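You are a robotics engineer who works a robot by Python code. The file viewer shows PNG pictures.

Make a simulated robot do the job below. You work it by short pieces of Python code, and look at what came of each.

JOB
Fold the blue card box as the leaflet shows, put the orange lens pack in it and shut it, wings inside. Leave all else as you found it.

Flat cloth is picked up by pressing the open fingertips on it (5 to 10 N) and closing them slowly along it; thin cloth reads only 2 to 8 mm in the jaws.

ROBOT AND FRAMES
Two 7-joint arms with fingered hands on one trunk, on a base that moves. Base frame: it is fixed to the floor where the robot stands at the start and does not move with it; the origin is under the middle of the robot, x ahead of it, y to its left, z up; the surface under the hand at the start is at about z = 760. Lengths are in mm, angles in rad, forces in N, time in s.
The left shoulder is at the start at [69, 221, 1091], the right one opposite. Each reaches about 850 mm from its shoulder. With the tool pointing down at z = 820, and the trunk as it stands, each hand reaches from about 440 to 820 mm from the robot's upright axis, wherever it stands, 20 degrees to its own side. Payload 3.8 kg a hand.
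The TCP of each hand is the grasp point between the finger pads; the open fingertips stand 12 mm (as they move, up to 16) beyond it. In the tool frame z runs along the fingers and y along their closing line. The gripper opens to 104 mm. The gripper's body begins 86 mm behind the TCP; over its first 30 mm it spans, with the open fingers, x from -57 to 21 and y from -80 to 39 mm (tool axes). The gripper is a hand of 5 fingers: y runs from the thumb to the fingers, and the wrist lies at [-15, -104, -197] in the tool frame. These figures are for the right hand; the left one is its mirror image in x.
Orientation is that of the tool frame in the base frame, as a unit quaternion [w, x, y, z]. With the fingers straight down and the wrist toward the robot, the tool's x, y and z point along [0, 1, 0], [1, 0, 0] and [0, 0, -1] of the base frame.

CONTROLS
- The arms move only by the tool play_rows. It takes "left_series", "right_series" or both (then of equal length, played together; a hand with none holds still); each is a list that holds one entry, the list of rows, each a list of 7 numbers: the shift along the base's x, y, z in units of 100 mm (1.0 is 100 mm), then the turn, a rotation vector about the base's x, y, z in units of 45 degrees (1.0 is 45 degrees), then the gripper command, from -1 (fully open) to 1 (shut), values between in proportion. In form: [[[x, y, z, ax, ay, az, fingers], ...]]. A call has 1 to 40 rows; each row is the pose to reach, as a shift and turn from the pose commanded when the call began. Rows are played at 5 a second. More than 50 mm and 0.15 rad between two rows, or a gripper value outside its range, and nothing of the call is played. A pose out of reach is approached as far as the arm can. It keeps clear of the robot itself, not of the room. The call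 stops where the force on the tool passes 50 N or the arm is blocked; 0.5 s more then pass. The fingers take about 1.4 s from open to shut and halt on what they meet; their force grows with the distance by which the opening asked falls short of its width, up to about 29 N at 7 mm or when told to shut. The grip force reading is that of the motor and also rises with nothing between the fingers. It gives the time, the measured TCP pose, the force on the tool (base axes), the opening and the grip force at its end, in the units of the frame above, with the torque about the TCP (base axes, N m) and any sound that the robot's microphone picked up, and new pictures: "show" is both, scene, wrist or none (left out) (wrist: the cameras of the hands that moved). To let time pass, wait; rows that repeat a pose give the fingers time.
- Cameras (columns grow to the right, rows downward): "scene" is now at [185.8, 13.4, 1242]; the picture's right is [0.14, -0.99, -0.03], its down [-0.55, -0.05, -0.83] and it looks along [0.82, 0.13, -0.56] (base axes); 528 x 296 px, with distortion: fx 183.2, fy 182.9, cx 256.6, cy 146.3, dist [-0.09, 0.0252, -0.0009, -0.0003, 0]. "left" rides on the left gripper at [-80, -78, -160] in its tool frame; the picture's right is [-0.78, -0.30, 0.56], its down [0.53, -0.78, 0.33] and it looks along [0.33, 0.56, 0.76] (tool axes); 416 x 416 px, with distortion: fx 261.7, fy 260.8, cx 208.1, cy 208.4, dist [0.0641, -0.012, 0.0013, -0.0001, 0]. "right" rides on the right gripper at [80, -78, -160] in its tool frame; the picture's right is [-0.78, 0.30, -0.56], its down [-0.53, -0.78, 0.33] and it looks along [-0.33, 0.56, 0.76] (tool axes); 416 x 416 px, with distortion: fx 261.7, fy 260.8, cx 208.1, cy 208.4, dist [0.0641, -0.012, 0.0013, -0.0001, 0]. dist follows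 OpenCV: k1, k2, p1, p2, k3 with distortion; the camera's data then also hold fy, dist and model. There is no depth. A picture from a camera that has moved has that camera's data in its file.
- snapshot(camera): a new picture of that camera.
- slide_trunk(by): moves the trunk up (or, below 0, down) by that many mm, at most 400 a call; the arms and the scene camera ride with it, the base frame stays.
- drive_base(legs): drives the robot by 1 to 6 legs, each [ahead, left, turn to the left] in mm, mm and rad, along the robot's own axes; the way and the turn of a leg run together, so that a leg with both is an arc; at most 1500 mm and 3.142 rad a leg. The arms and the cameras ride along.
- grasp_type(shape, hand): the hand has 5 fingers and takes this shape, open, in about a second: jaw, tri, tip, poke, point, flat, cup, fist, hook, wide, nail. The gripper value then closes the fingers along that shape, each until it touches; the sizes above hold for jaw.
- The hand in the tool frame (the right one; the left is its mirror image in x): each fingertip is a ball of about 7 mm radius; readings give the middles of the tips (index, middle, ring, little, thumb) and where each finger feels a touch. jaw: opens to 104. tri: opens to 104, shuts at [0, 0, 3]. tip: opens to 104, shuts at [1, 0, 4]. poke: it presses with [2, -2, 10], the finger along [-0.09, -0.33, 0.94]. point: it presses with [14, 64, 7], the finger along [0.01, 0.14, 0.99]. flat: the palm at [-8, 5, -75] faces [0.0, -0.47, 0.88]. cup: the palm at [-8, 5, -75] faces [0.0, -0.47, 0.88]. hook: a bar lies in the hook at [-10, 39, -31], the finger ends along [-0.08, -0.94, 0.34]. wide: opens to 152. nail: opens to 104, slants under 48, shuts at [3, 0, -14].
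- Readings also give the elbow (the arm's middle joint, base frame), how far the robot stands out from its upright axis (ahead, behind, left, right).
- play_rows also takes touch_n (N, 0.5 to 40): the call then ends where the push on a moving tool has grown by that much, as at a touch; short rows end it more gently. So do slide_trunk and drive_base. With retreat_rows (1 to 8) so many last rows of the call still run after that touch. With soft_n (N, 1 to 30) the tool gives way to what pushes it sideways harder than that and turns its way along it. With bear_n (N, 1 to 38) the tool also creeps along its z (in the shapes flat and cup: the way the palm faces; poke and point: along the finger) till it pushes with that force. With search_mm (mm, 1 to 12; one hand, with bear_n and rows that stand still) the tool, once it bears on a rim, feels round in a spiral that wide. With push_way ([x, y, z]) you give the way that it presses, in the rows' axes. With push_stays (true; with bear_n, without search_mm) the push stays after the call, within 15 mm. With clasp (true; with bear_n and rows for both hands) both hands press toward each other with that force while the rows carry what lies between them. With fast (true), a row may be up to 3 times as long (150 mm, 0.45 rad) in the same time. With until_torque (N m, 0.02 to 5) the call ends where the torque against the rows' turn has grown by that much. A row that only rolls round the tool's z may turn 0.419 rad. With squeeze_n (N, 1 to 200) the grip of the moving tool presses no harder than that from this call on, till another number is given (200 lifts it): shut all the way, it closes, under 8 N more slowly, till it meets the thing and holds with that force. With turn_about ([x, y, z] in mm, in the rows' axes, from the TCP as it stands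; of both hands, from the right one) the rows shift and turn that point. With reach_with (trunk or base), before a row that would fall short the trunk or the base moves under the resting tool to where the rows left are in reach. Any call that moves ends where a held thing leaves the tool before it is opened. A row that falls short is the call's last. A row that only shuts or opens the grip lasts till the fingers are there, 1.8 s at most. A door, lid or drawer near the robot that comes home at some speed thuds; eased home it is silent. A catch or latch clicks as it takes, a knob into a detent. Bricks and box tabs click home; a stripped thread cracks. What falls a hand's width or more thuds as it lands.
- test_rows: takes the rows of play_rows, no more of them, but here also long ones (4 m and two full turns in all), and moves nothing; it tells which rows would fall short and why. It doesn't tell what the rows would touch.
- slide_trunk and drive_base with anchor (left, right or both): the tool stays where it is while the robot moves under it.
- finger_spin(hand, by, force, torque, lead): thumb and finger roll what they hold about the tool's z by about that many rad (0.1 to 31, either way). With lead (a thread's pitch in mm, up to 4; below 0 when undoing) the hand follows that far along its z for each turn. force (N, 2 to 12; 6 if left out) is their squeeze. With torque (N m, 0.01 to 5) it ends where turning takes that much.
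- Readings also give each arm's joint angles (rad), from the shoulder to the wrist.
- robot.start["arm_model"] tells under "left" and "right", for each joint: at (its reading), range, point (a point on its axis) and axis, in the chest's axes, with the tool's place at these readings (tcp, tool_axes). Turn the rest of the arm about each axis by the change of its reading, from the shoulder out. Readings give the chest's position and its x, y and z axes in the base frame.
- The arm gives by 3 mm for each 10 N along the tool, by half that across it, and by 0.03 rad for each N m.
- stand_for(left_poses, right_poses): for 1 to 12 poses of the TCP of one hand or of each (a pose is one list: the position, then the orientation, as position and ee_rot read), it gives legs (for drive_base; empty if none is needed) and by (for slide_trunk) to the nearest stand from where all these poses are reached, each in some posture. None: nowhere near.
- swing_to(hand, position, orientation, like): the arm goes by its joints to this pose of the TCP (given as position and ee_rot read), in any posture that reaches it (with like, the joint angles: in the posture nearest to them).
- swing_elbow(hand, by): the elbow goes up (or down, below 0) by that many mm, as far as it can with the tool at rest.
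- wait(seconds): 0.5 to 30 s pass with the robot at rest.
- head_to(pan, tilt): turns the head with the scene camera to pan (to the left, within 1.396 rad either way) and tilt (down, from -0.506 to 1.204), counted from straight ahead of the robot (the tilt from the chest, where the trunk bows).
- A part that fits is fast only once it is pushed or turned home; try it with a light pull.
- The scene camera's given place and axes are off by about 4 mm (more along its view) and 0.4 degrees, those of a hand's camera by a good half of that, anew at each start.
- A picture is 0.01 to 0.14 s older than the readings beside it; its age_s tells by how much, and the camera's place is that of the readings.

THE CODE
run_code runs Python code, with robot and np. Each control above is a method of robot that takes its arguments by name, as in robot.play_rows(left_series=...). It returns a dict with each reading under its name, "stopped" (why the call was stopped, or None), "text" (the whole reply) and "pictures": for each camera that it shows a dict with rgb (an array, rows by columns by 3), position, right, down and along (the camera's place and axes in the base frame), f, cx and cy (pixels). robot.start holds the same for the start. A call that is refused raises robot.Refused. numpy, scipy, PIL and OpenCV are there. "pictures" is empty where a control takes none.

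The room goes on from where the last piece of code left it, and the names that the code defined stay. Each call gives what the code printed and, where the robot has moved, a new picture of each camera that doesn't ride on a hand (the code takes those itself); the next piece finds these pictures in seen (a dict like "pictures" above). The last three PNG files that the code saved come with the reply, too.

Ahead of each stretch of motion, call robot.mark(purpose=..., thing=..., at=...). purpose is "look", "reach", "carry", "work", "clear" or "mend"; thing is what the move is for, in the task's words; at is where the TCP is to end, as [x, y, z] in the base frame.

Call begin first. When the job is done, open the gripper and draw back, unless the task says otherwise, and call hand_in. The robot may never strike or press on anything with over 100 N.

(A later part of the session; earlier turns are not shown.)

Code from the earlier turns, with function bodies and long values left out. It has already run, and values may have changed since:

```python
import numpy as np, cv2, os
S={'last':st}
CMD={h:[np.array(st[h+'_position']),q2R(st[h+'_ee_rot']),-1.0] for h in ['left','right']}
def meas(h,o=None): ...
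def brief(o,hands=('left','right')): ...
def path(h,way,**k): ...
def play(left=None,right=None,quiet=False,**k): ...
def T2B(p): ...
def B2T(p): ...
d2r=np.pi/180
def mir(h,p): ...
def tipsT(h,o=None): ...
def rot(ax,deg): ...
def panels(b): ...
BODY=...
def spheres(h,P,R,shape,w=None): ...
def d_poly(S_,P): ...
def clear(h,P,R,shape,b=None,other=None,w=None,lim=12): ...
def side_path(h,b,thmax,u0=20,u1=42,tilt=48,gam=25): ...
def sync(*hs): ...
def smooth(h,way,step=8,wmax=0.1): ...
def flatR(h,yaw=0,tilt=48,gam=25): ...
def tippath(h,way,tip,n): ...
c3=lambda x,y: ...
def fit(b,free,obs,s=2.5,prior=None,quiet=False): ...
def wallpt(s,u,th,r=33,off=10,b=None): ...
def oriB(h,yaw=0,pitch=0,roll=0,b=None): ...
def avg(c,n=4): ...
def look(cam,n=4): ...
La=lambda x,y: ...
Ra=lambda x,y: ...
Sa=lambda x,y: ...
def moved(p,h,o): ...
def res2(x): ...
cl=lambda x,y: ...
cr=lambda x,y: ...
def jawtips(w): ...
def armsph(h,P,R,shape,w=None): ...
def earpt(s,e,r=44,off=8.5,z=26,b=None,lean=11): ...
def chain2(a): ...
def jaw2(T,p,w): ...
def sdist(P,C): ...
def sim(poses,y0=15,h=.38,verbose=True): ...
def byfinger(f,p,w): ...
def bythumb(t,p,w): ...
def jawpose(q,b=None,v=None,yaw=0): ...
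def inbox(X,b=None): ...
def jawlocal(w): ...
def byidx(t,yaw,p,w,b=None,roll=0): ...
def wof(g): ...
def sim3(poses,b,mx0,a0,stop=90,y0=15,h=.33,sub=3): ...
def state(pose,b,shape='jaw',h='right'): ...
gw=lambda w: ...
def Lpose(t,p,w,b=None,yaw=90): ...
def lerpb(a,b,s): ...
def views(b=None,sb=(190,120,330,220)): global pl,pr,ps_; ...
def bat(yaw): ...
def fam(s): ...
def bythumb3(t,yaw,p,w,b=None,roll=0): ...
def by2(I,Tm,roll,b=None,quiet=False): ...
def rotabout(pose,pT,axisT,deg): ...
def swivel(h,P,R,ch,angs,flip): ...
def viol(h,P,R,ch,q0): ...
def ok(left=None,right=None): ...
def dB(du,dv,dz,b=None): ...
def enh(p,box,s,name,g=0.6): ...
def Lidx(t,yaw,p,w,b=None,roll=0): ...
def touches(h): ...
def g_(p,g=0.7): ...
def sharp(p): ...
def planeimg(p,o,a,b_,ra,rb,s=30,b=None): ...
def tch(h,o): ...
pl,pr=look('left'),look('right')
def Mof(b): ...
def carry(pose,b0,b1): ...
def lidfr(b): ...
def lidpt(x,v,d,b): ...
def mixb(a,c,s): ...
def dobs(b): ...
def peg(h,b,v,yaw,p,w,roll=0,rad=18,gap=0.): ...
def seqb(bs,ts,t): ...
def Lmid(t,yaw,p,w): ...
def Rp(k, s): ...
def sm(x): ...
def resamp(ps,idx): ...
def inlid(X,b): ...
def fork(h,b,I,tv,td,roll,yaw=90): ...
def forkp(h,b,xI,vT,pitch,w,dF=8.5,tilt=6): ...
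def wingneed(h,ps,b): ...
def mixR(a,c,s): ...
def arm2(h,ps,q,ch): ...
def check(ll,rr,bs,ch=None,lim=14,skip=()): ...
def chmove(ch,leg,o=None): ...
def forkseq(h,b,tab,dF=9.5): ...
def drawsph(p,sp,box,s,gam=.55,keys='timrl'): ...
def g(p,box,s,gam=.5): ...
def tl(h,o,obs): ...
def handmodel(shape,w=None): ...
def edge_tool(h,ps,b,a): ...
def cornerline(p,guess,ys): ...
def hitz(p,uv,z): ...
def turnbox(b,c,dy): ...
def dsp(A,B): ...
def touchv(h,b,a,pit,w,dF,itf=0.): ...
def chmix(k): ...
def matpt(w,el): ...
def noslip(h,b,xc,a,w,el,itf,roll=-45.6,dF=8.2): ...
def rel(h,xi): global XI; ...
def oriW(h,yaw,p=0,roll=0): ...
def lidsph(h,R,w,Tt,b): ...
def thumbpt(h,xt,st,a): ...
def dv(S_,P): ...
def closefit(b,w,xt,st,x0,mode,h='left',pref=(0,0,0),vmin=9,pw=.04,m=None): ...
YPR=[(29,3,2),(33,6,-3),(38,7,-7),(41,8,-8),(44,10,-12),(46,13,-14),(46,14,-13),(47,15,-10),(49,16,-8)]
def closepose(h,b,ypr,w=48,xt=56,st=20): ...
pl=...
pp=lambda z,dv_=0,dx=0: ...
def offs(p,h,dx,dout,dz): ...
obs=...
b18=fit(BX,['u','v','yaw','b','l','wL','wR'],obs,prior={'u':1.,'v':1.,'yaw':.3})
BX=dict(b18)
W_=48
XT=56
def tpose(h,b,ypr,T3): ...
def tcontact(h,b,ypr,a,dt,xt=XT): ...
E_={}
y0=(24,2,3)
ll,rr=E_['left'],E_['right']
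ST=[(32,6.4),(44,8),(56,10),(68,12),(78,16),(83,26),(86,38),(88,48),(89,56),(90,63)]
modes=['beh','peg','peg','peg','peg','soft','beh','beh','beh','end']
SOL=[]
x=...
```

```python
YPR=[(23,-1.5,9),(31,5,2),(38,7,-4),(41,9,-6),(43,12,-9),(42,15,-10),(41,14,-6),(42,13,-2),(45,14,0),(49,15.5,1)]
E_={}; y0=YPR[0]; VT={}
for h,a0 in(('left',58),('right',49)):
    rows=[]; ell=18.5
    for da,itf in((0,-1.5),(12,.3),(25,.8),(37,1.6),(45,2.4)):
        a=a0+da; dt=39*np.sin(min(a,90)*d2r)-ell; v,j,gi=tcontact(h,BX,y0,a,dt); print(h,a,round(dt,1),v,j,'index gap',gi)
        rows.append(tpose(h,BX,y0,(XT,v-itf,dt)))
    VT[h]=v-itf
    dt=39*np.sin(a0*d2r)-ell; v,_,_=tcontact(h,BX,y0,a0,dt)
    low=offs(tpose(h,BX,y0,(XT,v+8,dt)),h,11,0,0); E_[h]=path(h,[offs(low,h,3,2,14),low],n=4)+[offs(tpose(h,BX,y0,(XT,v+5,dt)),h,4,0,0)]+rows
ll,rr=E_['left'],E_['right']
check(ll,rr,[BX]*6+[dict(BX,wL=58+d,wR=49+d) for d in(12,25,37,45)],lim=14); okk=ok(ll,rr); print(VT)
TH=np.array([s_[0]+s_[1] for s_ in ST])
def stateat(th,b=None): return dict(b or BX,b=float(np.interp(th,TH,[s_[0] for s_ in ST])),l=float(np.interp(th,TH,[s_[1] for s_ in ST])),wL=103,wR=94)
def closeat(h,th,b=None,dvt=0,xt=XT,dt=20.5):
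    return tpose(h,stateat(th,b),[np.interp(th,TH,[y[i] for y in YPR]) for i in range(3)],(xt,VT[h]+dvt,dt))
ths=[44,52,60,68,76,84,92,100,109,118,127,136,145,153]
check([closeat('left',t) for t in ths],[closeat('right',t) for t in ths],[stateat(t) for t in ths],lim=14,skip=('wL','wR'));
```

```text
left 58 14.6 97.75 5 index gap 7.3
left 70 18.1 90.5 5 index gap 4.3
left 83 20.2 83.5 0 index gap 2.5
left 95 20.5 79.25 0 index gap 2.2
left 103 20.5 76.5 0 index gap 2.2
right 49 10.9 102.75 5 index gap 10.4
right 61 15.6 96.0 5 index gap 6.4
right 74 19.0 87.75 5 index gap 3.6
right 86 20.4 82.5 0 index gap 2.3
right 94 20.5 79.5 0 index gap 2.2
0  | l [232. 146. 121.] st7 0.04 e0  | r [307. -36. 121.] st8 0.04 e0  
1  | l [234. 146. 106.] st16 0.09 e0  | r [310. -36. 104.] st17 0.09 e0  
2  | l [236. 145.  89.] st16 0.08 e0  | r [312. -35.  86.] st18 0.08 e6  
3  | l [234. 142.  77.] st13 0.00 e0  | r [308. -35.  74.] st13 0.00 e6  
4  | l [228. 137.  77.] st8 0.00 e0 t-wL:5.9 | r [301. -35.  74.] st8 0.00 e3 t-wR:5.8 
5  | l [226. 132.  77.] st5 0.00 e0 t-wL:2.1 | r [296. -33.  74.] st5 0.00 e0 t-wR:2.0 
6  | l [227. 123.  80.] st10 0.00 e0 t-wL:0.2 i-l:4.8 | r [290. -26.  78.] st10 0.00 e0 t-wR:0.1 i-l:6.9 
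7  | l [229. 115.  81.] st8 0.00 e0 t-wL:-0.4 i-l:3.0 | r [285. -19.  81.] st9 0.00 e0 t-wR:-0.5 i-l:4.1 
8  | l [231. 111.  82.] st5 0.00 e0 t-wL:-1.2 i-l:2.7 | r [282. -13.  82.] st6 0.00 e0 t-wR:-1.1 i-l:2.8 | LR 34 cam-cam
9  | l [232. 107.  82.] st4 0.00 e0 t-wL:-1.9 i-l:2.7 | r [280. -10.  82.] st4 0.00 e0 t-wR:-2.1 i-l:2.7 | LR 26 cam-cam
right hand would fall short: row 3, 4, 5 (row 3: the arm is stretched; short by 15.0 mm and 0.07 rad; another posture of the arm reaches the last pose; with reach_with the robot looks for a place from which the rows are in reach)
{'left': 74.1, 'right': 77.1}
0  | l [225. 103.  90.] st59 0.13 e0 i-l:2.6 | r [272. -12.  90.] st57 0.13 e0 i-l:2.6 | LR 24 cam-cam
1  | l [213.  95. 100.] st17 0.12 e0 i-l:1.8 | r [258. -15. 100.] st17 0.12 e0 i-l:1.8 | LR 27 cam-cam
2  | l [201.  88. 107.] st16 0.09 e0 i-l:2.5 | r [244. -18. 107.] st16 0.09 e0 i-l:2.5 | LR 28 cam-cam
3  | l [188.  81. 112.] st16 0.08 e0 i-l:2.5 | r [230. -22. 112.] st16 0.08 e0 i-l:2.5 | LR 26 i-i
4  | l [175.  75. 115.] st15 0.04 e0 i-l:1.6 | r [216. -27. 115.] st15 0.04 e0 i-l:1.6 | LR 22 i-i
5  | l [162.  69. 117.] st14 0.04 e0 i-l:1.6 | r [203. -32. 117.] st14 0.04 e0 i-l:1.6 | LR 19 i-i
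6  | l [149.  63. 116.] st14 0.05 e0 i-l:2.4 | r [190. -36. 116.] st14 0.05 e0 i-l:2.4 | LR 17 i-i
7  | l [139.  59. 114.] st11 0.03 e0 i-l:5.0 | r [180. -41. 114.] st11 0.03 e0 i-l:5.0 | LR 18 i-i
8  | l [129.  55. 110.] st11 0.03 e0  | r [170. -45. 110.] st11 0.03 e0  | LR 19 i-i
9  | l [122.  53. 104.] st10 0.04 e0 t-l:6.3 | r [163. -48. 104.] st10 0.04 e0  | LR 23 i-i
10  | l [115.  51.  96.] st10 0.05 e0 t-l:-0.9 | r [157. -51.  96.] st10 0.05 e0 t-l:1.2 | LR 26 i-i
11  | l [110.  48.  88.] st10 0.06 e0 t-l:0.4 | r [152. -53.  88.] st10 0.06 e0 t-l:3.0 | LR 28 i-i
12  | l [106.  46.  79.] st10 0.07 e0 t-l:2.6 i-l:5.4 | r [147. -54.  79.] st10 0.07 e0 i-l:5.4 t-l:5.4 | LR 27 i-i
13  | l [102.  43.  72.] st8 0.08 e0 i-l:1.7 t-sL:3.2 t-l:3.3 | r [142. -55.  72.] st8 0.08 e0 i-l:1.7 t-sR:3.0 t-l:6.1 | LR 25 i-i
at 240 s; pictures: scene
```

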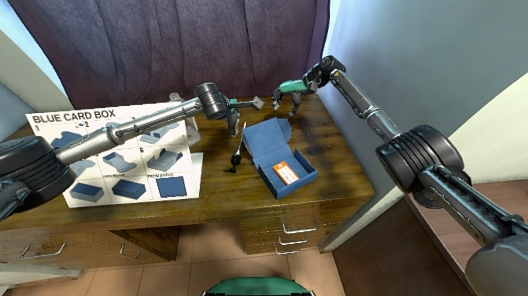

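```python
Ycom=[(38,7,-3),(40,9,-5),(41,12,-8),(41,16,-9),(41,18,-4),(42,16,0),(45,15,1),(48,15.5,1)]
YP={'left':[(23,-1.5,14),(31,5,6)]+Ycom,'right':[(21,0,2),(30,5,0)]+Ycom}
def closeat(h,th,b=None,dvt=0,xt=XT,dt=20.5):
    return tpose(h,stateat(th,b),[np.interp(th,TH,[y[i] for y in YP[h]]) for i in range(3)],(xt,VT[h]+dvt,dt))
E_={}; VT={}
for h,a0 in(('left',58),('right',49)):
    rows=[]; ell=18.5; y0=YP[h][0]
    for da,itf in((0,-1.5),(12,.3),(25,.8),(37,1.6),(45,2.4)):
        a=a0+da; dt=39*np.sin(min(a,90)*d2r)-ell; v,j,gi=tcontact(h,BX,y0,a,dt); print(h,a,round(dt,1),v,j,'index gap',gi)
        rows.append(tpose(h,BX,y0,(XT,v-itf,dt)))
    VT[h]=v-itf
    dt=39*np.sin(a0*d2r)-ell; v,_,_=tcontact(h,BX,y0,a0,dt)
    low=offs(tpose(h,BX,y0,(XT,v+7,dt)),h,6,0,0); E_[h]=path(h,[offs(low,h,6,3,16),low],n=5)+rows
ll,rr=E_['left'],E_['right']
check(ll,rr,[BX]*6+[dict(BX,wL=58+d,wR=49+d) for d in(12,25,37,45)],lim=14); okk=ok(ll,rr); print(VT)
check([closeat('left',t) for t in ths],[closeat('right',t) for t in ths],[stateat(t) for t in ths],lim=14,skip=('wL','wR'))
ok(ll+[closeat('left',t) for t in ths],rr+[closeat('right',t) for t in ths])
```

```text
left 58 14.6 96.25 5 index gap 7.7
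left 70 18.1 88.75 5 index gap 4.5
left 83 20.2 83.5 0 index gap 2.7
left 95 20.5 79.25 0 index gap 2.4
left 103 20.5 76.5 0 index gap 2.4
right 49 10.9 104.75 5 index gap 9.9
right 61 15.6 98.25 5 index gap 6.1
right 74 19.0 90.0 5 index gap 3.3
right 86 20.4 82.5 0 index gap 2.1
right 94 20.5 79.5 0 index gap 2.0
0  | l [232. 146. 124.] st5 0.04 e0  | r [307. -37. 123.] st6 0.03 e0  
1  | l [233. 145. 113.] st11 0.08 e0  | r [308. -37. 111.] st12 0.06 e0  
2  | l [234. 144. 101.] st12 0.09 e0  | r [311. -38.  97.] st14 0.07 e0  
3  | l [233. 141.  88.] st14 0.06 e0  | r [308. -38.  83.] st14 0.03 e0  
4  | l [230. 138.  77.] st11 0.00 e0  | r [305. -38.  75.] st9 0.00 e0  
5  | l [227. 131.  77.] st8 0.00 e0 t-wL:2.2 | r [297. -35.  75.] st8 0.00 e0 t-wR:1.8 
6  | l [228. 121.  80.] st10 0.00 e0 t-wL:-0.0 i-l:5.0 | r [291. -29.  79.] st10 0.00 e0 t-wR:0.1 i-l:6.6 
7  | l [229. 116.  81.] st6 0.00 e0 t-wL:-0.4 i-l:3.2 | r [286. -21.  81.] st9 0.00 e0 t-wR:-0.4 i-l:3.8 
8  | l [231. 111.  82.] st5 0.00 e0 t-wL:-1.2 i-l:2.9 | r [282. -14.  82.] st8 0.00 e0 t-wR:-1.1 i-l:2.6 | LR 30 cam-cam
9  | l [232. 107.  82.] st4 0.00 e0 t-wL:-1.9 i-l:2.9 | r [281. -11.  83.] st4 0.00 e0 t-wR:-2.1 i-l:2.5 | LR 23 cam-cam
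every row is in reach
{'left': 74.1, 'right': 77.1}
0  | l [225. 103.  90.] st59 0.18 e0 i-l:3.2 | r [272. -12.  90.] st56 0.11 e0 i-l:2.5 | LR 24 cam-cam
1  | l [213.  96. 100.] st17 0.13 e0 i-l:2.7 | r [259. -15. 100.] st17 0.11 e0 i-l:2.0 | LR 31 cam-cam
2  | l [201.  88. 107.] st16 0.11 e0 i-l:3.2 | r [245. -18. 107.] st16 0.09 e0 i-l:2.7 | LR 33 cam-cam
3  | l [188.  81. 112.] st16 0.09 e0 i-l:3.1 | r [230. -22. 112.] st16 0.07 e0 i-l:3.1 | LR 27 i-i
4  | l [175.  75. 115.] st15 0.04 e0 i-l:2.7 | r [217. -27. 115.] st15 0.04 e0 i-l:2.7 | LR 25 i-i
5  | l [162.  70. 117.] st14 0.04 e0 i-l:3.1 | r [203. -32. 117.] st14 0.04 e0 i-l:3.1 | LR 23 i-i
6  | l [150.  64. 116.] st14 0.04 e0 i-l:4.0 | r [191. -37. 116.] st14 0.04 e0 i-l:4.0 | LR 21 i-i
7  | l [139.  60. 114.] st11 0.04 e0 i-l:6.5 | r [181. -41. 114.] st11 0.04 e0 i-l:6.5 | LR 22 i-i
8  | l [129.  56. 111.] st12 0.04 e0  | r [170. -45. 111.] st12 0.04 e0  | LR 23 i-i
9  | l [121.  53. 105.] st10 0.06 e0  | r [163. -49. 105.] st10 0.06 e0  | LR 29 i-i
10  | l [115.  51.  98.] st10 0.05 e0 t-l:2.6 | r [157. -52.  98.] st10 0.05 e0 t-l:5.0 | LR 33 i-i
11  | l [110.  49.  89.] st10 0.06 e0 t-l:2.9 | r [152. -54.  89.] st10 0.06 e0 t-l:5.6 | LR 35 i-i
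12  | l [106.  46.  80.] st11 0.06 e0 t-l:3.3 i-l:6.4 | r [147. -55.  80.] st11 0.06 e0 t-l:6.1 i-l:6.4 | LR 30 i-i
13  | l [103.  44.  72.] st9 0.05 e0 i-l:2.1 t-l:3.2 t-sL:3.2 | r [143. -55.  72.] st9 0.05 e0 i-l:2.1 t-sR:3.0 t-l:6.0 | LR 26 i-i
every row is in reach
at 240 s; pictures: scene
```

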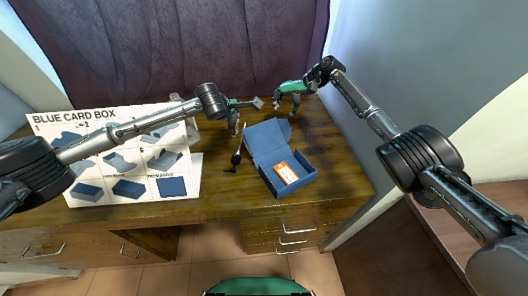

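```python
robot.mark(purpose='reach',thing='lid and wings of the blue card box',at=ll[-1][0].round().tolist())
o=play(ll,rr); bq=dict(BX,wL=103,wR=94); views(bq,(200,100,360,230))
def rep(b):
    o=S['last']
    for h in('left','right'):
        P,R=meas(h); print(h,'idx',inlid(tipsT(h)[0],b),'thumb',inlid(tipsT(h)[4],b),o[h+'_fingertips'][4],'touch',[inlid(B2T(P+R.apply(t)),b).tolist() for t in o.get(h+'_touch') or [] if t is not None and not isinstance(t,str)])
rep(bq)
```

```text
t 242.8 stopped None {}
  left [624.3, 133.3, 840.2] [0.081, 0.672, 0.73, -0.091] F [-1.3, 2.9, -0.4] T [0.02, -0.04, -0.07] w 48.8 g 0.1 elb [309.2, 437.8, 1048.9]
  right [685.0, 18.1, 841.6] [-0.016, 0.346, 0.938, 0.004] F [1.8, -3.2, -0.2] T [-0.02, 0.03, 0.09] w 48.9 g 0.1 elb [322.4, -181.7, 1031.0]
   > left_touch: [-, -, -, -, [-2.5, -30.6, 3.4]]
   > right_touch: [-, -, -, -, [2.3, -31.3, 3.1]]
   > left joints allow a turn about the tool's z of: [1.92, -1.571]
   > right joints allow a turn about the tool's z of: [0.175, -0.349]
   > stops so far: 1
left idx [ 98.1  45.8 -16.6] thumb [55.6 77.9 17.4] [2.4, -32.7, 3.1] touch [[56.1, 72.7, 18.1]]
right idx [ 99.2 -50.3 -15.6] thumb [ 54.7 -80.9  18.9] [-2.4, -32.8, 3.6] touch [[54.9, -76.0, 19.6]]
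at 243 s; pictures: scene, a_l.png, a_r.png, a_s.png
```

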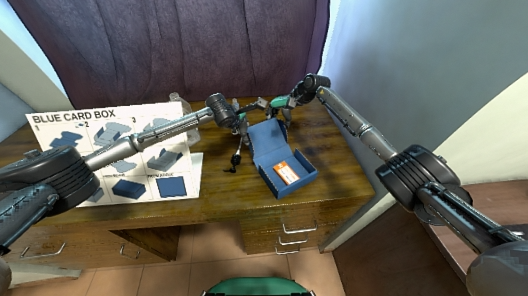

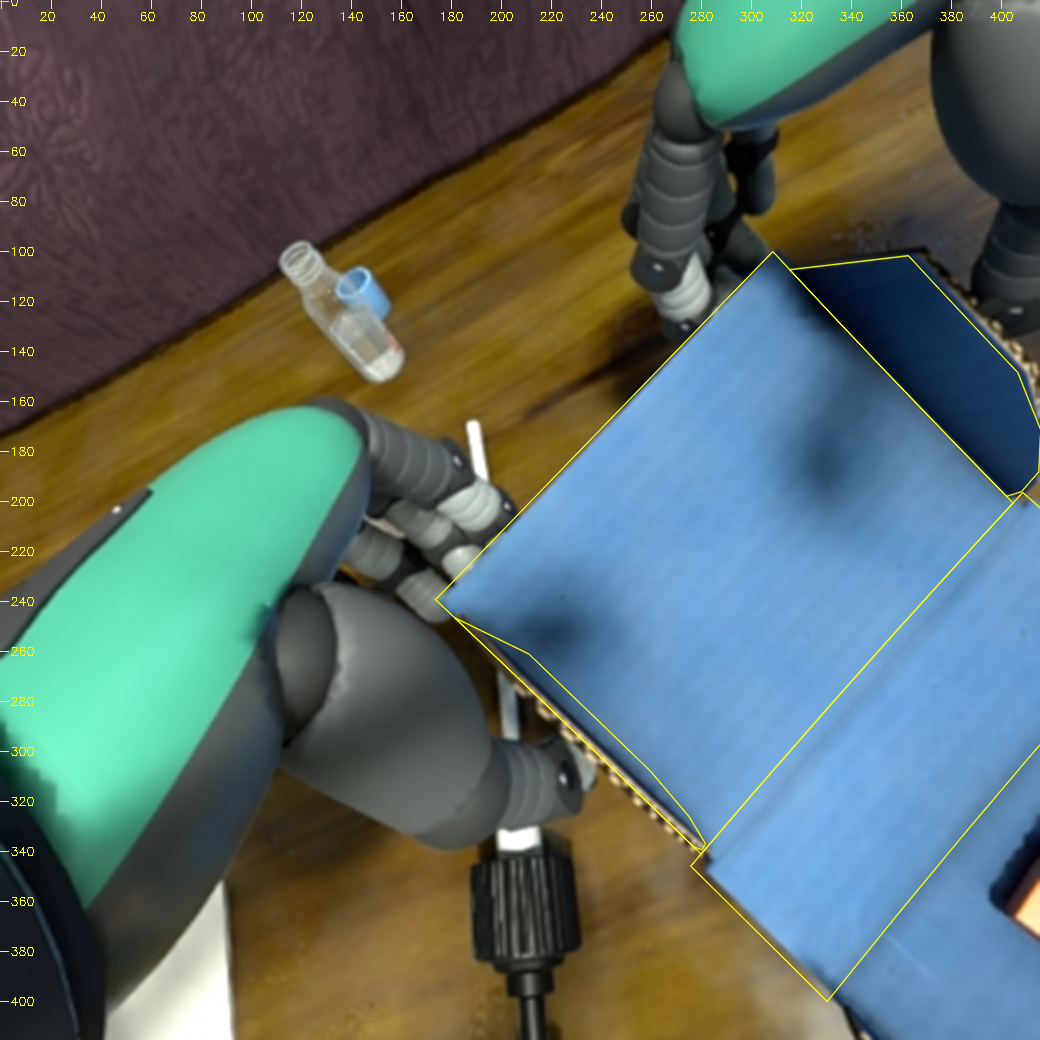

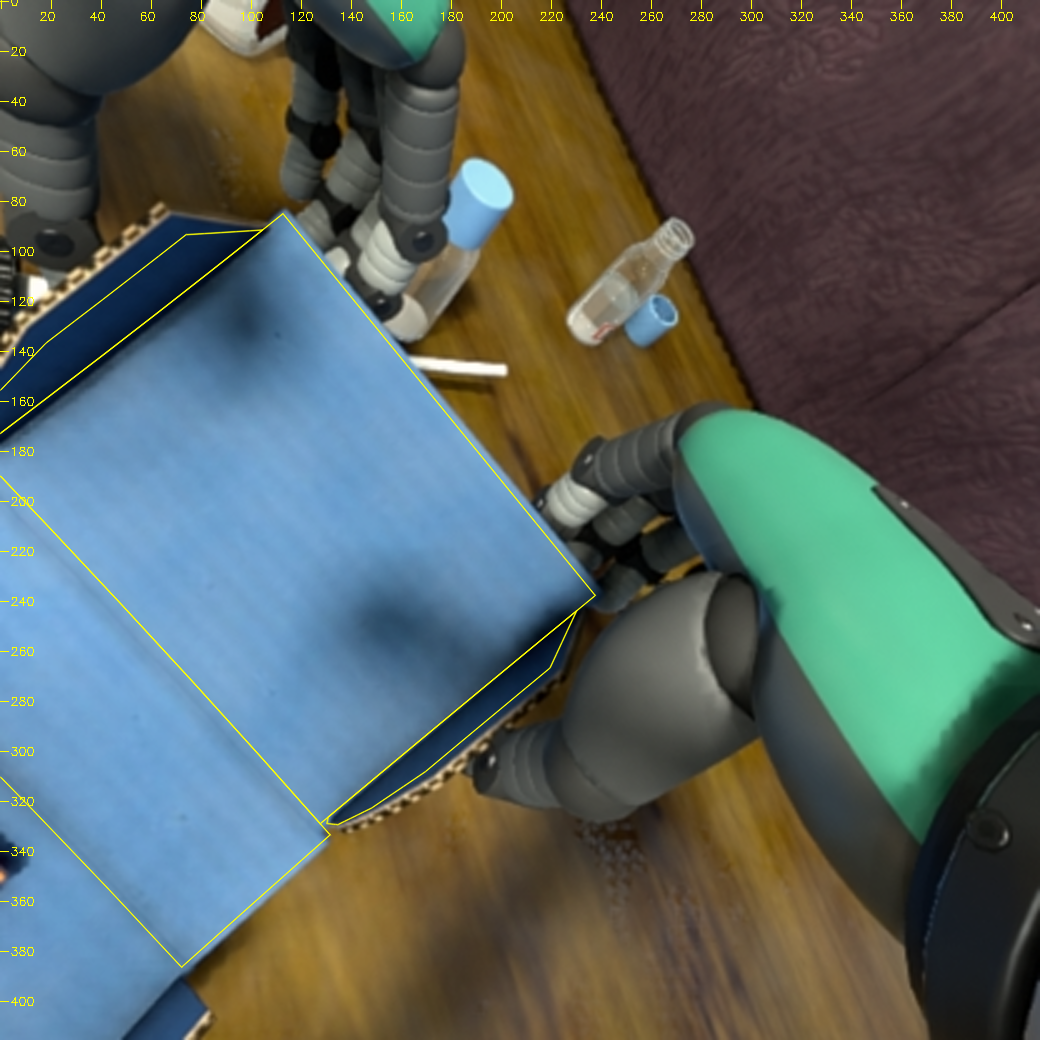

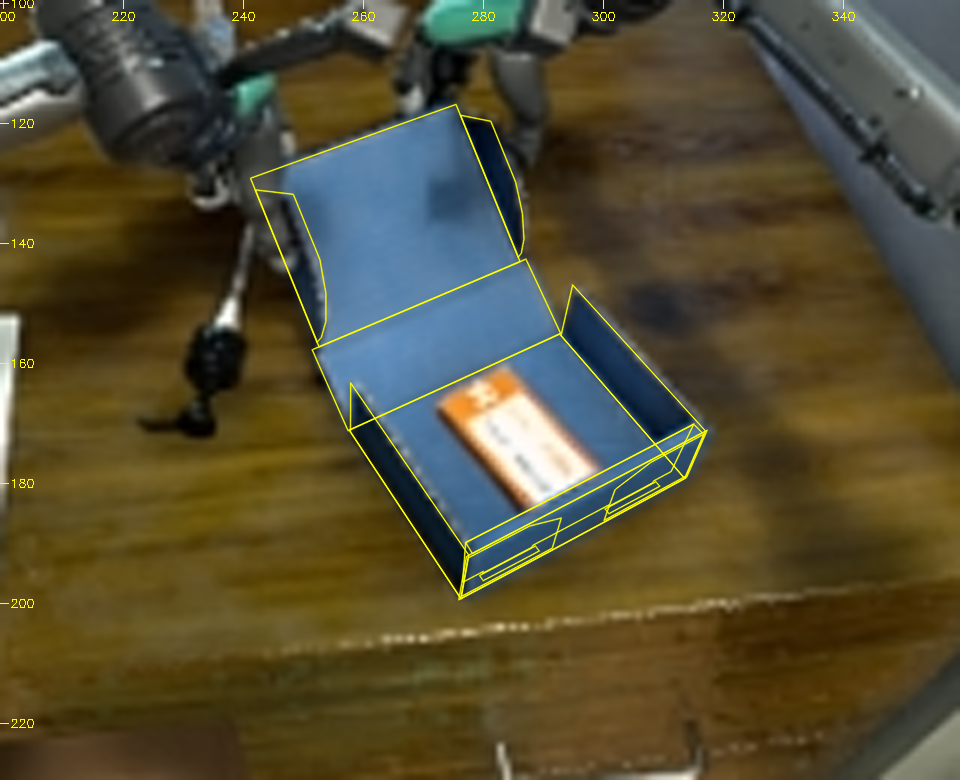

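```python
obs=[(pl,'l',2,(436,599)),(pl,'l',3,(775,254)),(pl,'wR',2,(922,249)),(pl,'wR',(2,3),(1000,332)),(pl,'wL',(2,3),(560,725)),(pl,'wL',(2,3),(630,790)),(pl,'b',2,(708,877)),
(pr,'l',2,(283,210)),(pr,'l',3,(598,592)),(pr,'wL',2,(165,207)),(pr,'wL',(2,3),(60,296)),(pr,'wR',(2,3),(520,716)),(pr,'wR',(2,3),(465,765)),(pr,'b',3,(329,840)),(pr,'sR',1,(185,976)),(pr,'sR',2,(212,1013))]
b19=fit(bq,['u','v','yaw','b','l','wL','wR'],obs,prior={'u':1.,'v':1.,'yaw':.5}); rep(b19)
```

```text
{'u': 45.0, 'v': -37.9, 'yaw': 22.5, 'sL': np.float64(90.0), 'sR': np.float64(90.0), 'eL': np.float64(90.0), 'eR': np.float64(90.0), 'f': np.float64(90.0), 't': np.float64(90.0), 'i': np.float64(90.0), 'b': 34.9, 'l': 2.2, 'wL': 92.9, 'wR': 89.1, 'tilt': 0, 'z': 0, 'roll': 0} res [0.9, 0.5, -0.5, -1.5, -1.2, -3.7, 1.5, 0.8, 0.3, -3.7, -2.4, -0.5, 2.1, -0.7, 1.8, -0.5, 0.1, -2.0, -0.2, -0.7, 0.5, 0.7, -3.2, -0.8, -2.3, -1.6]
left idx [ 98.9  46.4 -17.5] thumb [55.8 78.8 15.4] [2.4, -32.7, 3.1] touch [[56.3, 73.6, 16.1]]
right idx [ 99.6 -49.7 -16.2] thumb [ 54.2 -80.   17.4] [-2.4, -32.8, 3.6] touch [[54.4, -75.1, 18.1]]
at 243 s; pictures: none, as the robot has not moved
```

```python
ths1=[41,46,53,61,69,77,85,92,98,102]
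dv_=[-.9,-1.8]+[-1.8]*8
ll=[closeat('left',t,dvt=d) for t,d in zip(ths1,dv_)]; rr=[closeat('right',t,dvt=d) for t,d in zip(ths1,dv_)]
if ok(ll,rr):
    robot.mark(purpose='work',thing='lid of the blue card box',at=closeat('left',153)[0].round().tolist())
    o=play(ll,rr); bq=dict(stateat(102),wL=97,wR=94); views(bq,(200,100,360,230)); rep(bq)
```

```text
every row is in reach
t 246.6 stopped None {}
  left [538.4, 73.5, 873.1] [0.049, 0.777, 0.613, 0.133] F [-3.5, 3.1, 0.9] T [0.04, 0.05, -0.08] w 46.5 g 0.0 elb [322.6, 418.4, 1061.1]
  right [585.9, -22.1, 873.9] [0.098, 0.169, 0.975, 0.104] F [2.6, -3.1, 1.3] T [0.02, -0.04, 0.06] w 47.3 g 0.1 elb [227.5, -292.6, 985.8]
   > left_touch: [-, -, -, -, [-2.8, -24.9, 4.0]]
   > right_touch: [[14.4, 36.3, -34.2], -, -, -, [2.5, -25.6, 3.6]]
   > left joints allow a turn about the tool's z of: [3.84, -1.92]
   > right joints allow a turn about the tool's z of: [0.873, -5.934]
   > stops so far: 1
left idx [ 58.8  27.5 -25.8] thumb [54.1 71.8 15.8] [0.4, -30.7, 3.2] touch [[53.8, 65.6, 13.5]]
right idx [ 60.4 -31.2 -22. ] thumb [ 55.5 -76.8  19.5] [-0.9, -31.8, 3.4] touch [[98.3, -21.8, -18.2], [55.7, -70.2, 17.1]]
at 247 s; pictures: scene, a_l.png, a_r.png, a_s.png
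```

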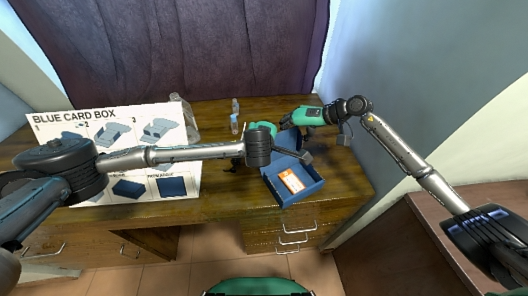

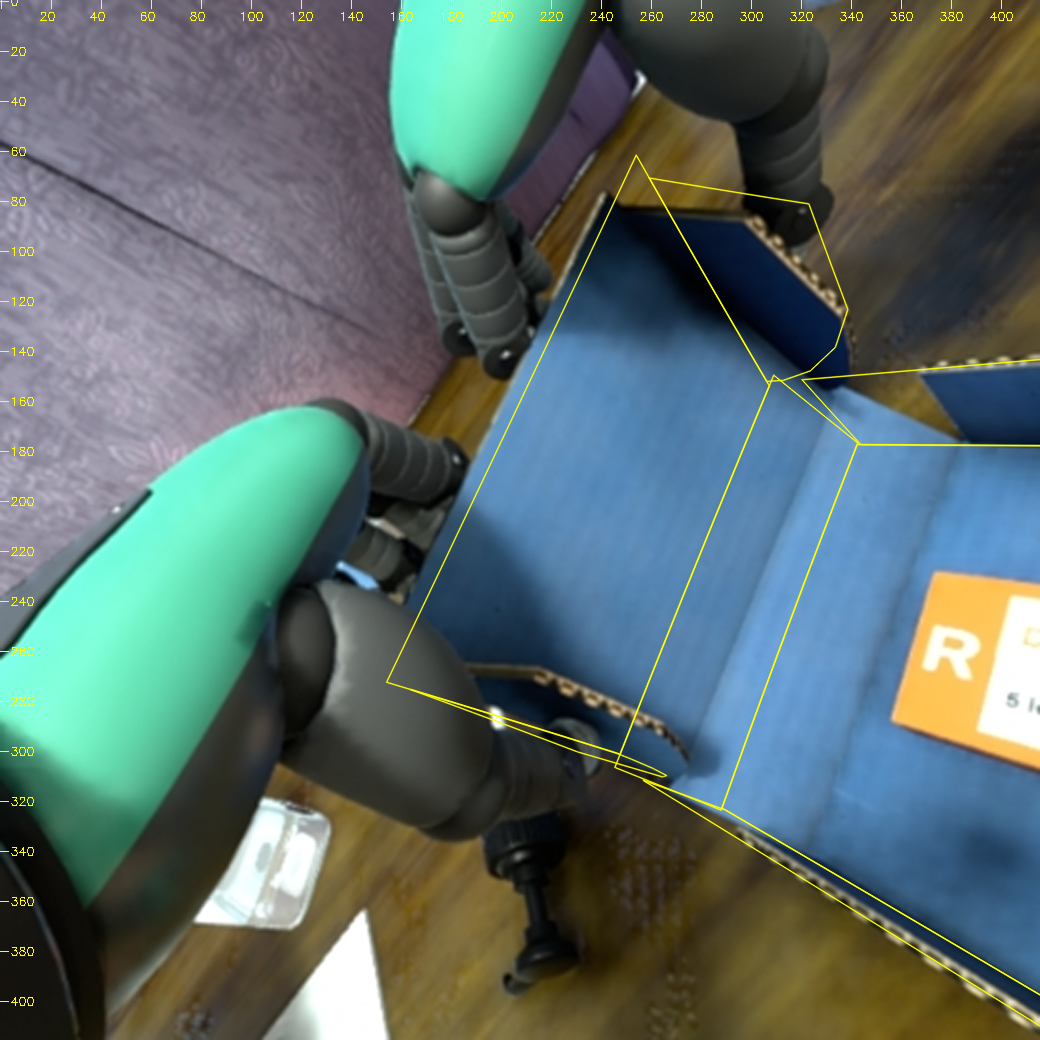

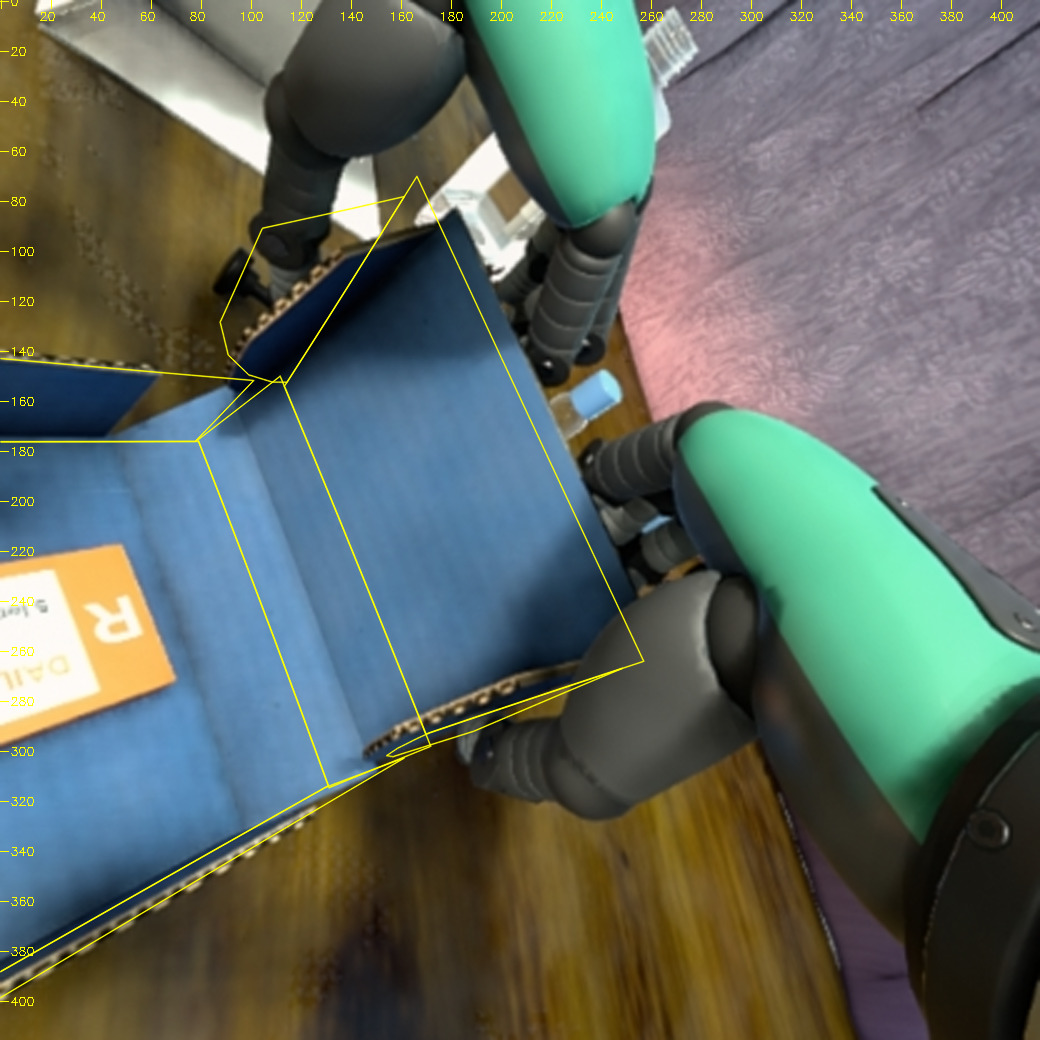

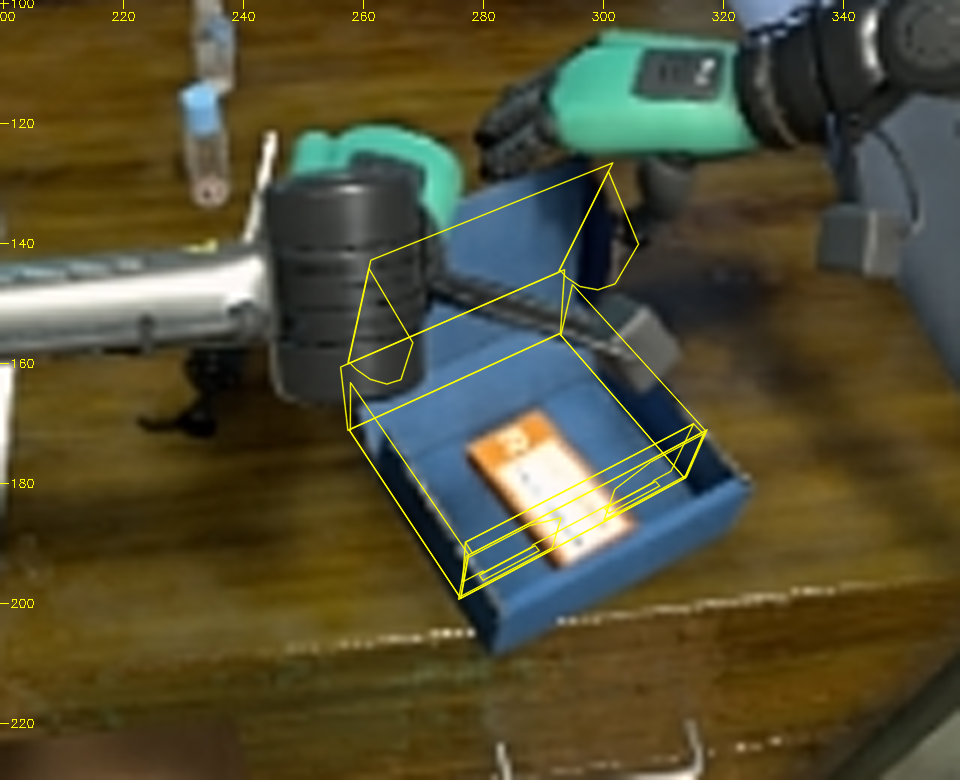

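```python
obs=[(pl,'l',3,(605,193)),(pl,'wR',2,(748,217)),(pl,'wR',3,(843,310)),(pl,'wL',2,(540,675)),(pl,'wL',3,(655,722)),(pl,'sR',2,(921,368)),(pl,'sR',1,(962,440)),(pl,'sL',2,(740,834)),(pl,'b',3,(843,388)),(pl,'l',(2,3),(460,490)),(pl,'l',(2,3),(415,585)),
(pr,'l',2,(458,208)),(pr,'wL',2,(338,252)),(pr,'wL',3,(243,335)),(pr,'wR',2,(515,682)),(pr,'wR',3,(410,718)),(pr,'sL',2,(160,371)),(pr,'sL',1,(107,434)),(pr,'sR',2,(316,815)),(pr,'b',2,(228,386)),(pr,'l',(2,3),(575,460)),(pr,'l',(2,3),(635,595))]
b20=fit(dict(BX,u=12,v=-48,b=60,l=28,wL=108,wR=105),['u','v','yaw','b','l','wL','wR','tilt','z','roll'],obs,prior={'z':1,'tilt':2,'roll':1}); views(b20,(200,100,360,230)); rep(b20)
o=robot.wait(seconds=1.); S['last']=o; brief(o,['left','right'])
for h in('left','right'): print(h,(B2T(meas(h)[0])-B2T(CMD[h][0])).round(1),(meas(h)[1]*CMD[h][1].inv()).as_rotvec().round(3))
```

```text
{'u': 10.3, 'v': -48.7, 'yaw': 21.4, 'sL': np.float64(90.0), 'sR': np.float64(90.0), 'eL': np.float64(90.0), 'eR': np.float64(90.0), 'f': np.float64(90.0), 't': np.float64(90.0), 'i': np.float64(90.0), 'b': 59.7, 'l': 22.1, 'wL': 111.3, 'wR': 104.5, 'tilt': 0.5, 'z': -0.5, 'roll': 0.1} res [0.2, -3.5, -1.9, -1.1, -1.6, -0.1, -3.1, -0.5, 1.9, 3.4, -2.0, -0.1, 3.1, 1.4, -1.6, 0.4, -3.3, -4.4, 1.3, 1.9, -2.1, 1.1, -0.4, 0.6, 0.4, 0.3, -0.1, -0.6, -6.7, 5.3, -0.9, 0.7, -1.9, 3.2, -0.3, -0.8, 1.2, -1.4, -2.7, -1.7]
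left idx [ 72.2  29.1 -22.4] thumb [53.5 72.8 15.7] [0.4, -30.7, 3.2] touch [[54.0, 66.6, 13.4]]
right idx [ 72.6 -29.7 -19.2] thumb [ 54.1 -75.9  17.6] [-0.9, -31.8, 3.4] touch [[106.9, -20.4, -2.6], [55.1, -69.3, 15.6]]
t 247.6 stopped None {}
  left [536.9, 73.6, 873.4] [0.049, 0.777, 0.613, 0.132] F [-1.0, 2.3, 1.9] T [0.01, 0.04, -0.05] w 48.1 g 0.0 elb [321.8, 416.2, 1057.0]
  right [585.7, -21.9, 874.1] [0.098, 0.169, 0.975, 0.104] F [2.5, -3.7, 1.9] T [-0.12, -0.01, 0.08] w 47.6 g 0.0 elb [227.5, -292.6, 985.8]
   > left_mean force: [-1.76, 3.21, 0.94]
   > left_touch: [-, -, -, -, [-2.8, -26.5, 4.0]]
   > right_mean force: [2.33, -3.89, 1.48]
   > right_touch: [-, -, -, -, [4.5, -26.0, 2.6]]
   > stops so far: 1
left [ 1.9  1.9 -0.3] [-0.002  0.004  0.005]
right [ 0.4 -0.7  0.4] [-0.008 -0.005 -0.002]
at 248 s; pictures: scene, a_l.png, a_r.png, a_s.png
```

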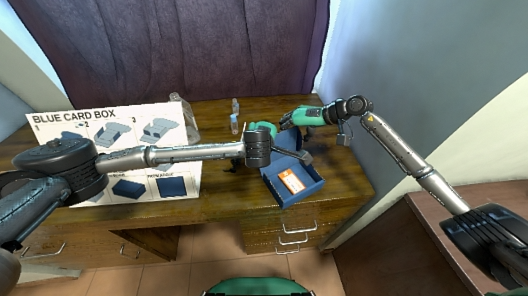

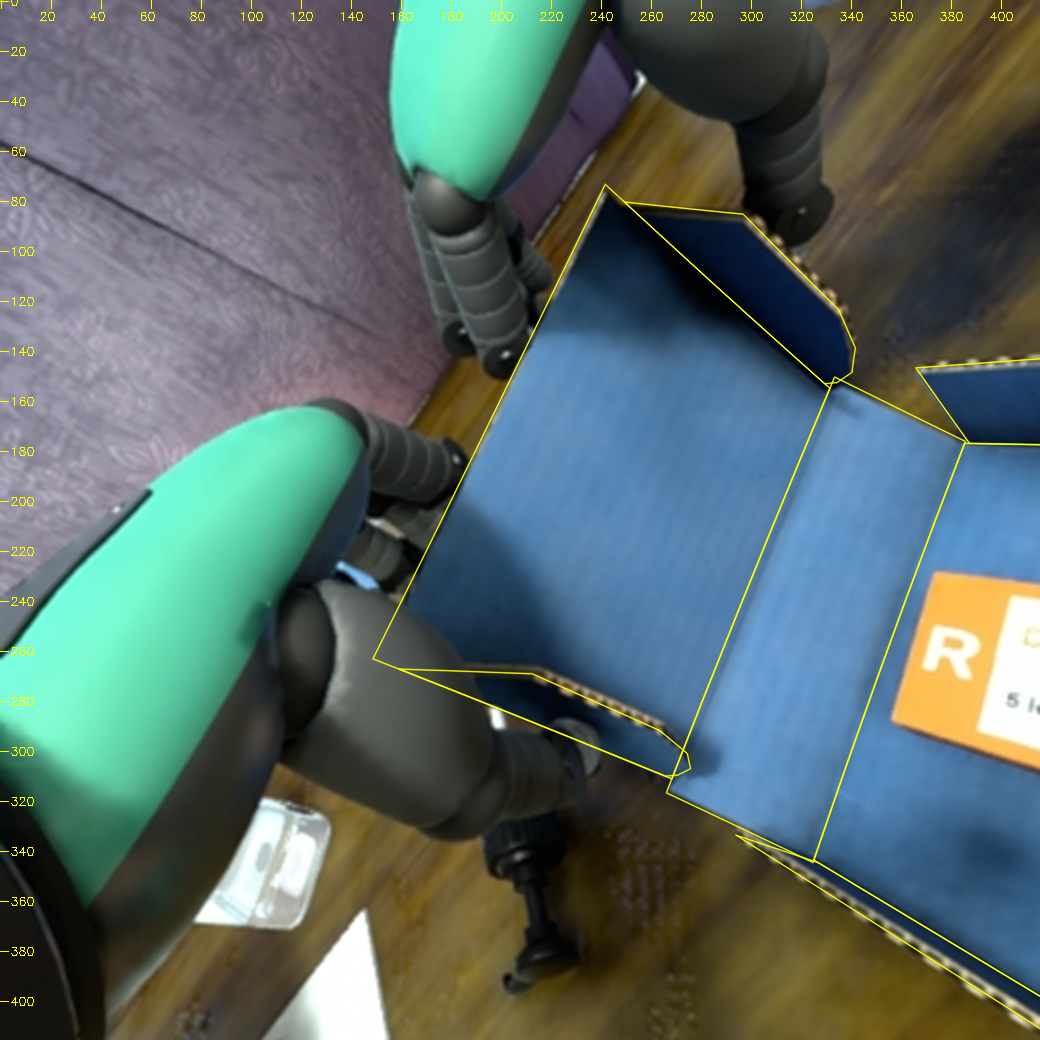

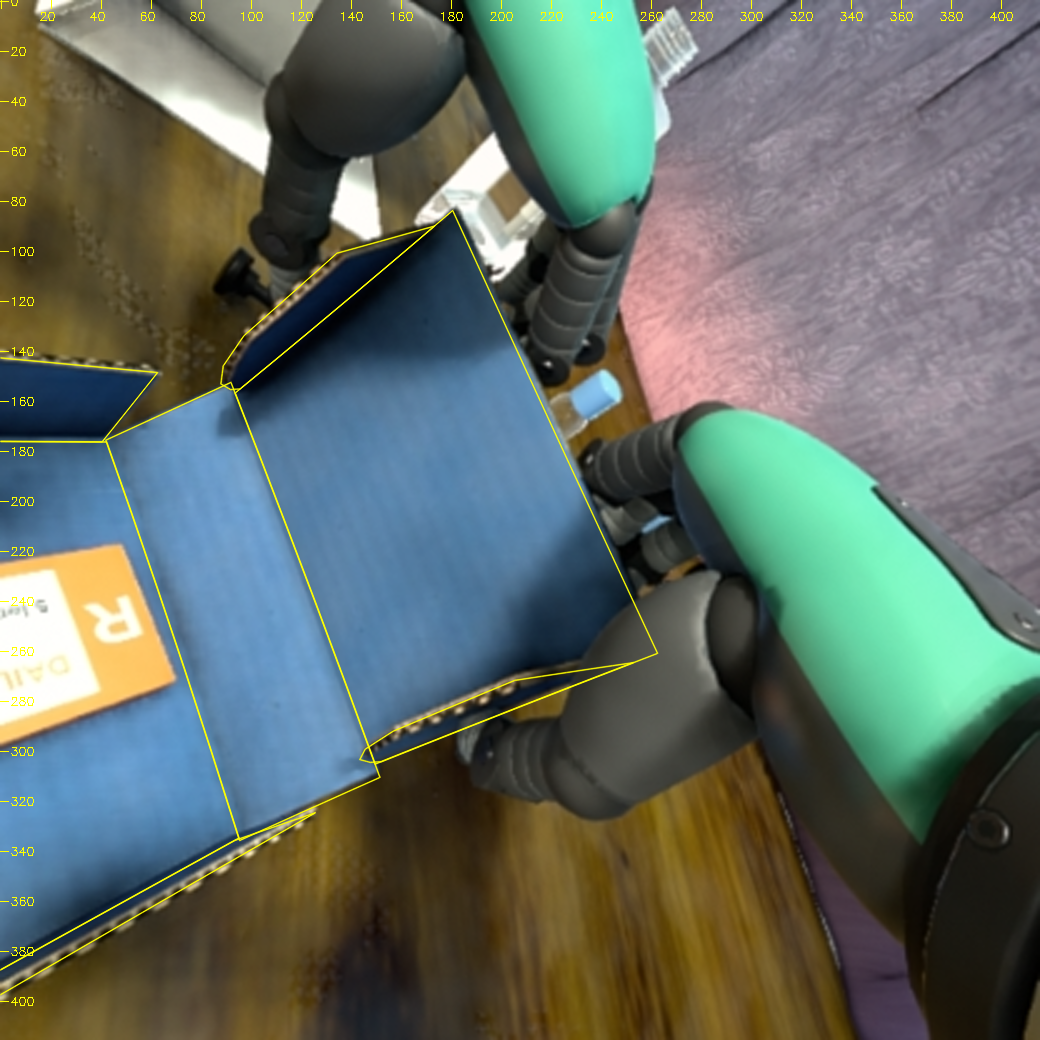

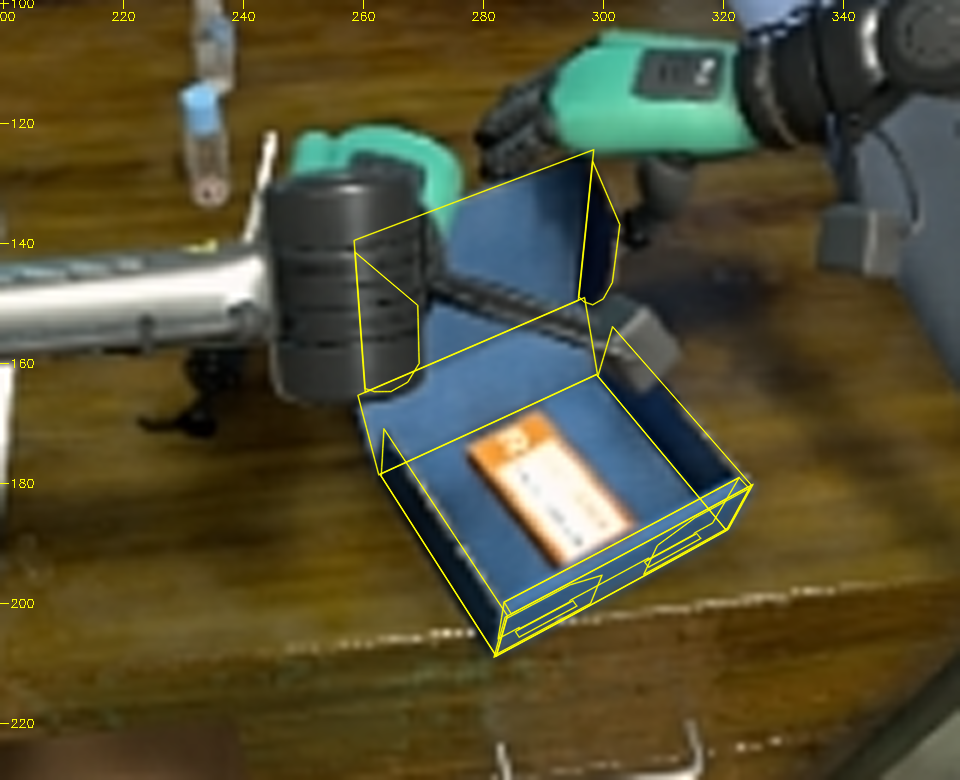

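```python
vax=rot([0,0,1],BX['yaw'])@[0,-1,0]; tipm=lambda h,p:B2T(p[0]+p[1].apply(mir(h,handmodel('jaw',48)['t'][-1,:3])))
C0={h:tuple(CMD[h]) for h in('left','right')}; T0={h:tipm(h,C0[h]) for h in C0}
def relh(b_,th): return np.array([52.3*np.cos(b_*d2r)+54*np.cos(th*d2r)-16.7*np.sin(th*d2r),1.5+52.3*np.sin(b_*d2r)+54*np.sin(th*d2r)+16.7*np.cos(th*d2r)])
r0=relh(59.7,81.8); plan=[]   # (theta,b,dx of thumbs,hand rotation,blend to end,out)
for th,b_ in((86,62),(92,65),(99,67),(105,68),(109,69)): plan.append((th,b_,0.,th-81.8,0.))
rA_=relh(65,109)
for th,b_,bl_ in((115,71,.08),(121,73,.22),(127,76,.38),(134,79,.55),(141,82,.72),(147,85,.88),(153,87,1.)): plan.append((th,b_,relh(b_,th)[0]-rA_[0],27.2,bl_))
def hpose(h,st,out=1.8,yend=(48,15.5,1)):
    th,b_,dx,ro,bl_=st; s=1 if h=='left' else -1
    R=rotabout(C0[h],T0[h],vax,ro)[1]; R=mixR(R,oriB(h,*yend),bl_)
    t=T0[h]+rot([0,0,1],BX['yaw'])@[dx,s*out,relh(b_,th)[1]-r0[1]]
    return (T2B(t)-R.apply(mir(h,handmodel('jaw',48)['t'][-1,:3])),R,gw(48))
def bstate(st):
    th,b_,dx,ro,bl_=st; sh=dx-(relh(b_,th)[0]-r0[0]); d=rot([0,0,1],BX['yaw'])@[sh,0,0]
    return dict(b20,u=b20['u']+d[0],v=b20['v']+d[1],b=b_,l=th-b_,wL=102,wR=97,tilt=0,z=0,roll=0)
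ll=[hpose('left',s_,out=.9 if j==0 else 1.8) for j,s_ in enumerate(plan)]; rr=[hpose('right',s_,out=.9 if j==0 else 1.8) for j,s_ in enumerate(plan)]; bs=[bstate(s_) for s_ in plan]
print([(round(b['u']),round(b['v'])) for b in bs]); print(check(ll,rr,bs,lim=20,skip=('wL','wR'))); okk=ok(ll,rr)
```

```text
[(16, -46), (23, -43), (31, -40), (36, -38), (40, -37), (37, -38), (37, -38), (37, -38), (37, -38), (37, -38), (37, -38), (37, -38)]
0  | l [137.  58. 116.] st2 0.07 e0 i-l:0.2 | r [177. -41. 116.] st2 0.07 e0 i-l:0.6 | LR 20 i-i
1  | l [135.  58. 117.] st2 0.10 e0 i-l:0.7 | r [176. -43. 117.] st2 0.10 e0 i-l:1.0 | LR 22 i-i
2  | l [133.  57. 118.] st2 0.12 e0 i-l:1.3 | r [175. -43. 118.] st2 0.12 e0 i-l:1.4 | LR 22 i-i
3  | l [132.  57. 117.] st2 0.10 e0 i-l:1.7 | r [173. -44. 117.] st2 0.10 e0 i-l:1.8 | LR 22 i-i
4  | l [131.  56. 116.] st2 0.07 e0 i-l:2.0 | r [172. -45. 116.] st2 0.07 e0 i-l:2.1 | LR 22 i-i
5  | l [122.  53. 112.] st10 0.05 e0 i-l:4.4 | r [163. -48. 112.] st10 0.05 e0 i-l:4.6 | LR 23 i-i
6  | l [118.  51. 108.] st7 0.08 e0 i-l:8.7 | r [159. -50. 108.] st7 0.08 e0 i-l:9.0 | LR 24 i-i
7  | l [113.  49. 103.] st7 0.10 e0  | r [154. -52. 103.] st7 0.10 e0  | LR 25 i-i
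8  | l [108.  47.  96.] st9 0.10 e0 t-l:4.3 | r [149. -54.  96.] st9 0.10 e0 t-l:6.0 | LR 26 i-i
9  | l [103.  45.  89.] st9 0.10 e0 t-l:2.5 | r [144. -55.  89.] st9 0.10 e0 t-l:6.6 | LR 26 i-i
10  | l [100.  43.  82.] st8 0.10 e0 t-l:2.7 i-l:8.4 | r [140. -56.  82.] st8 0.10 e0 t-l:6.0 i-l:8.8 | LR 26 i-i
11  | l [97. 42. 75.] st7 0.07 e0 t-l:2.0 i-l:4.9 t-sL:6.7 | r [138. -57.  75.] st7 0.07 e0 i-l:5.3 t-l:5.3 t-sR:6.5 | LR 26 i-i
{'left': array([ 1.21939994,  0.53732106, -1.6289049 ,  1.9849007 ,  0.17812981,
       -1.15961732,  1.39876522]), 'right': array([ 0.67939564,  0.67823588, -0.56215617,  1.49447395, -1.52840149,
        1.18491686,  2.07962523])}
every row is in reach
at 248 s; pictures: scene
```

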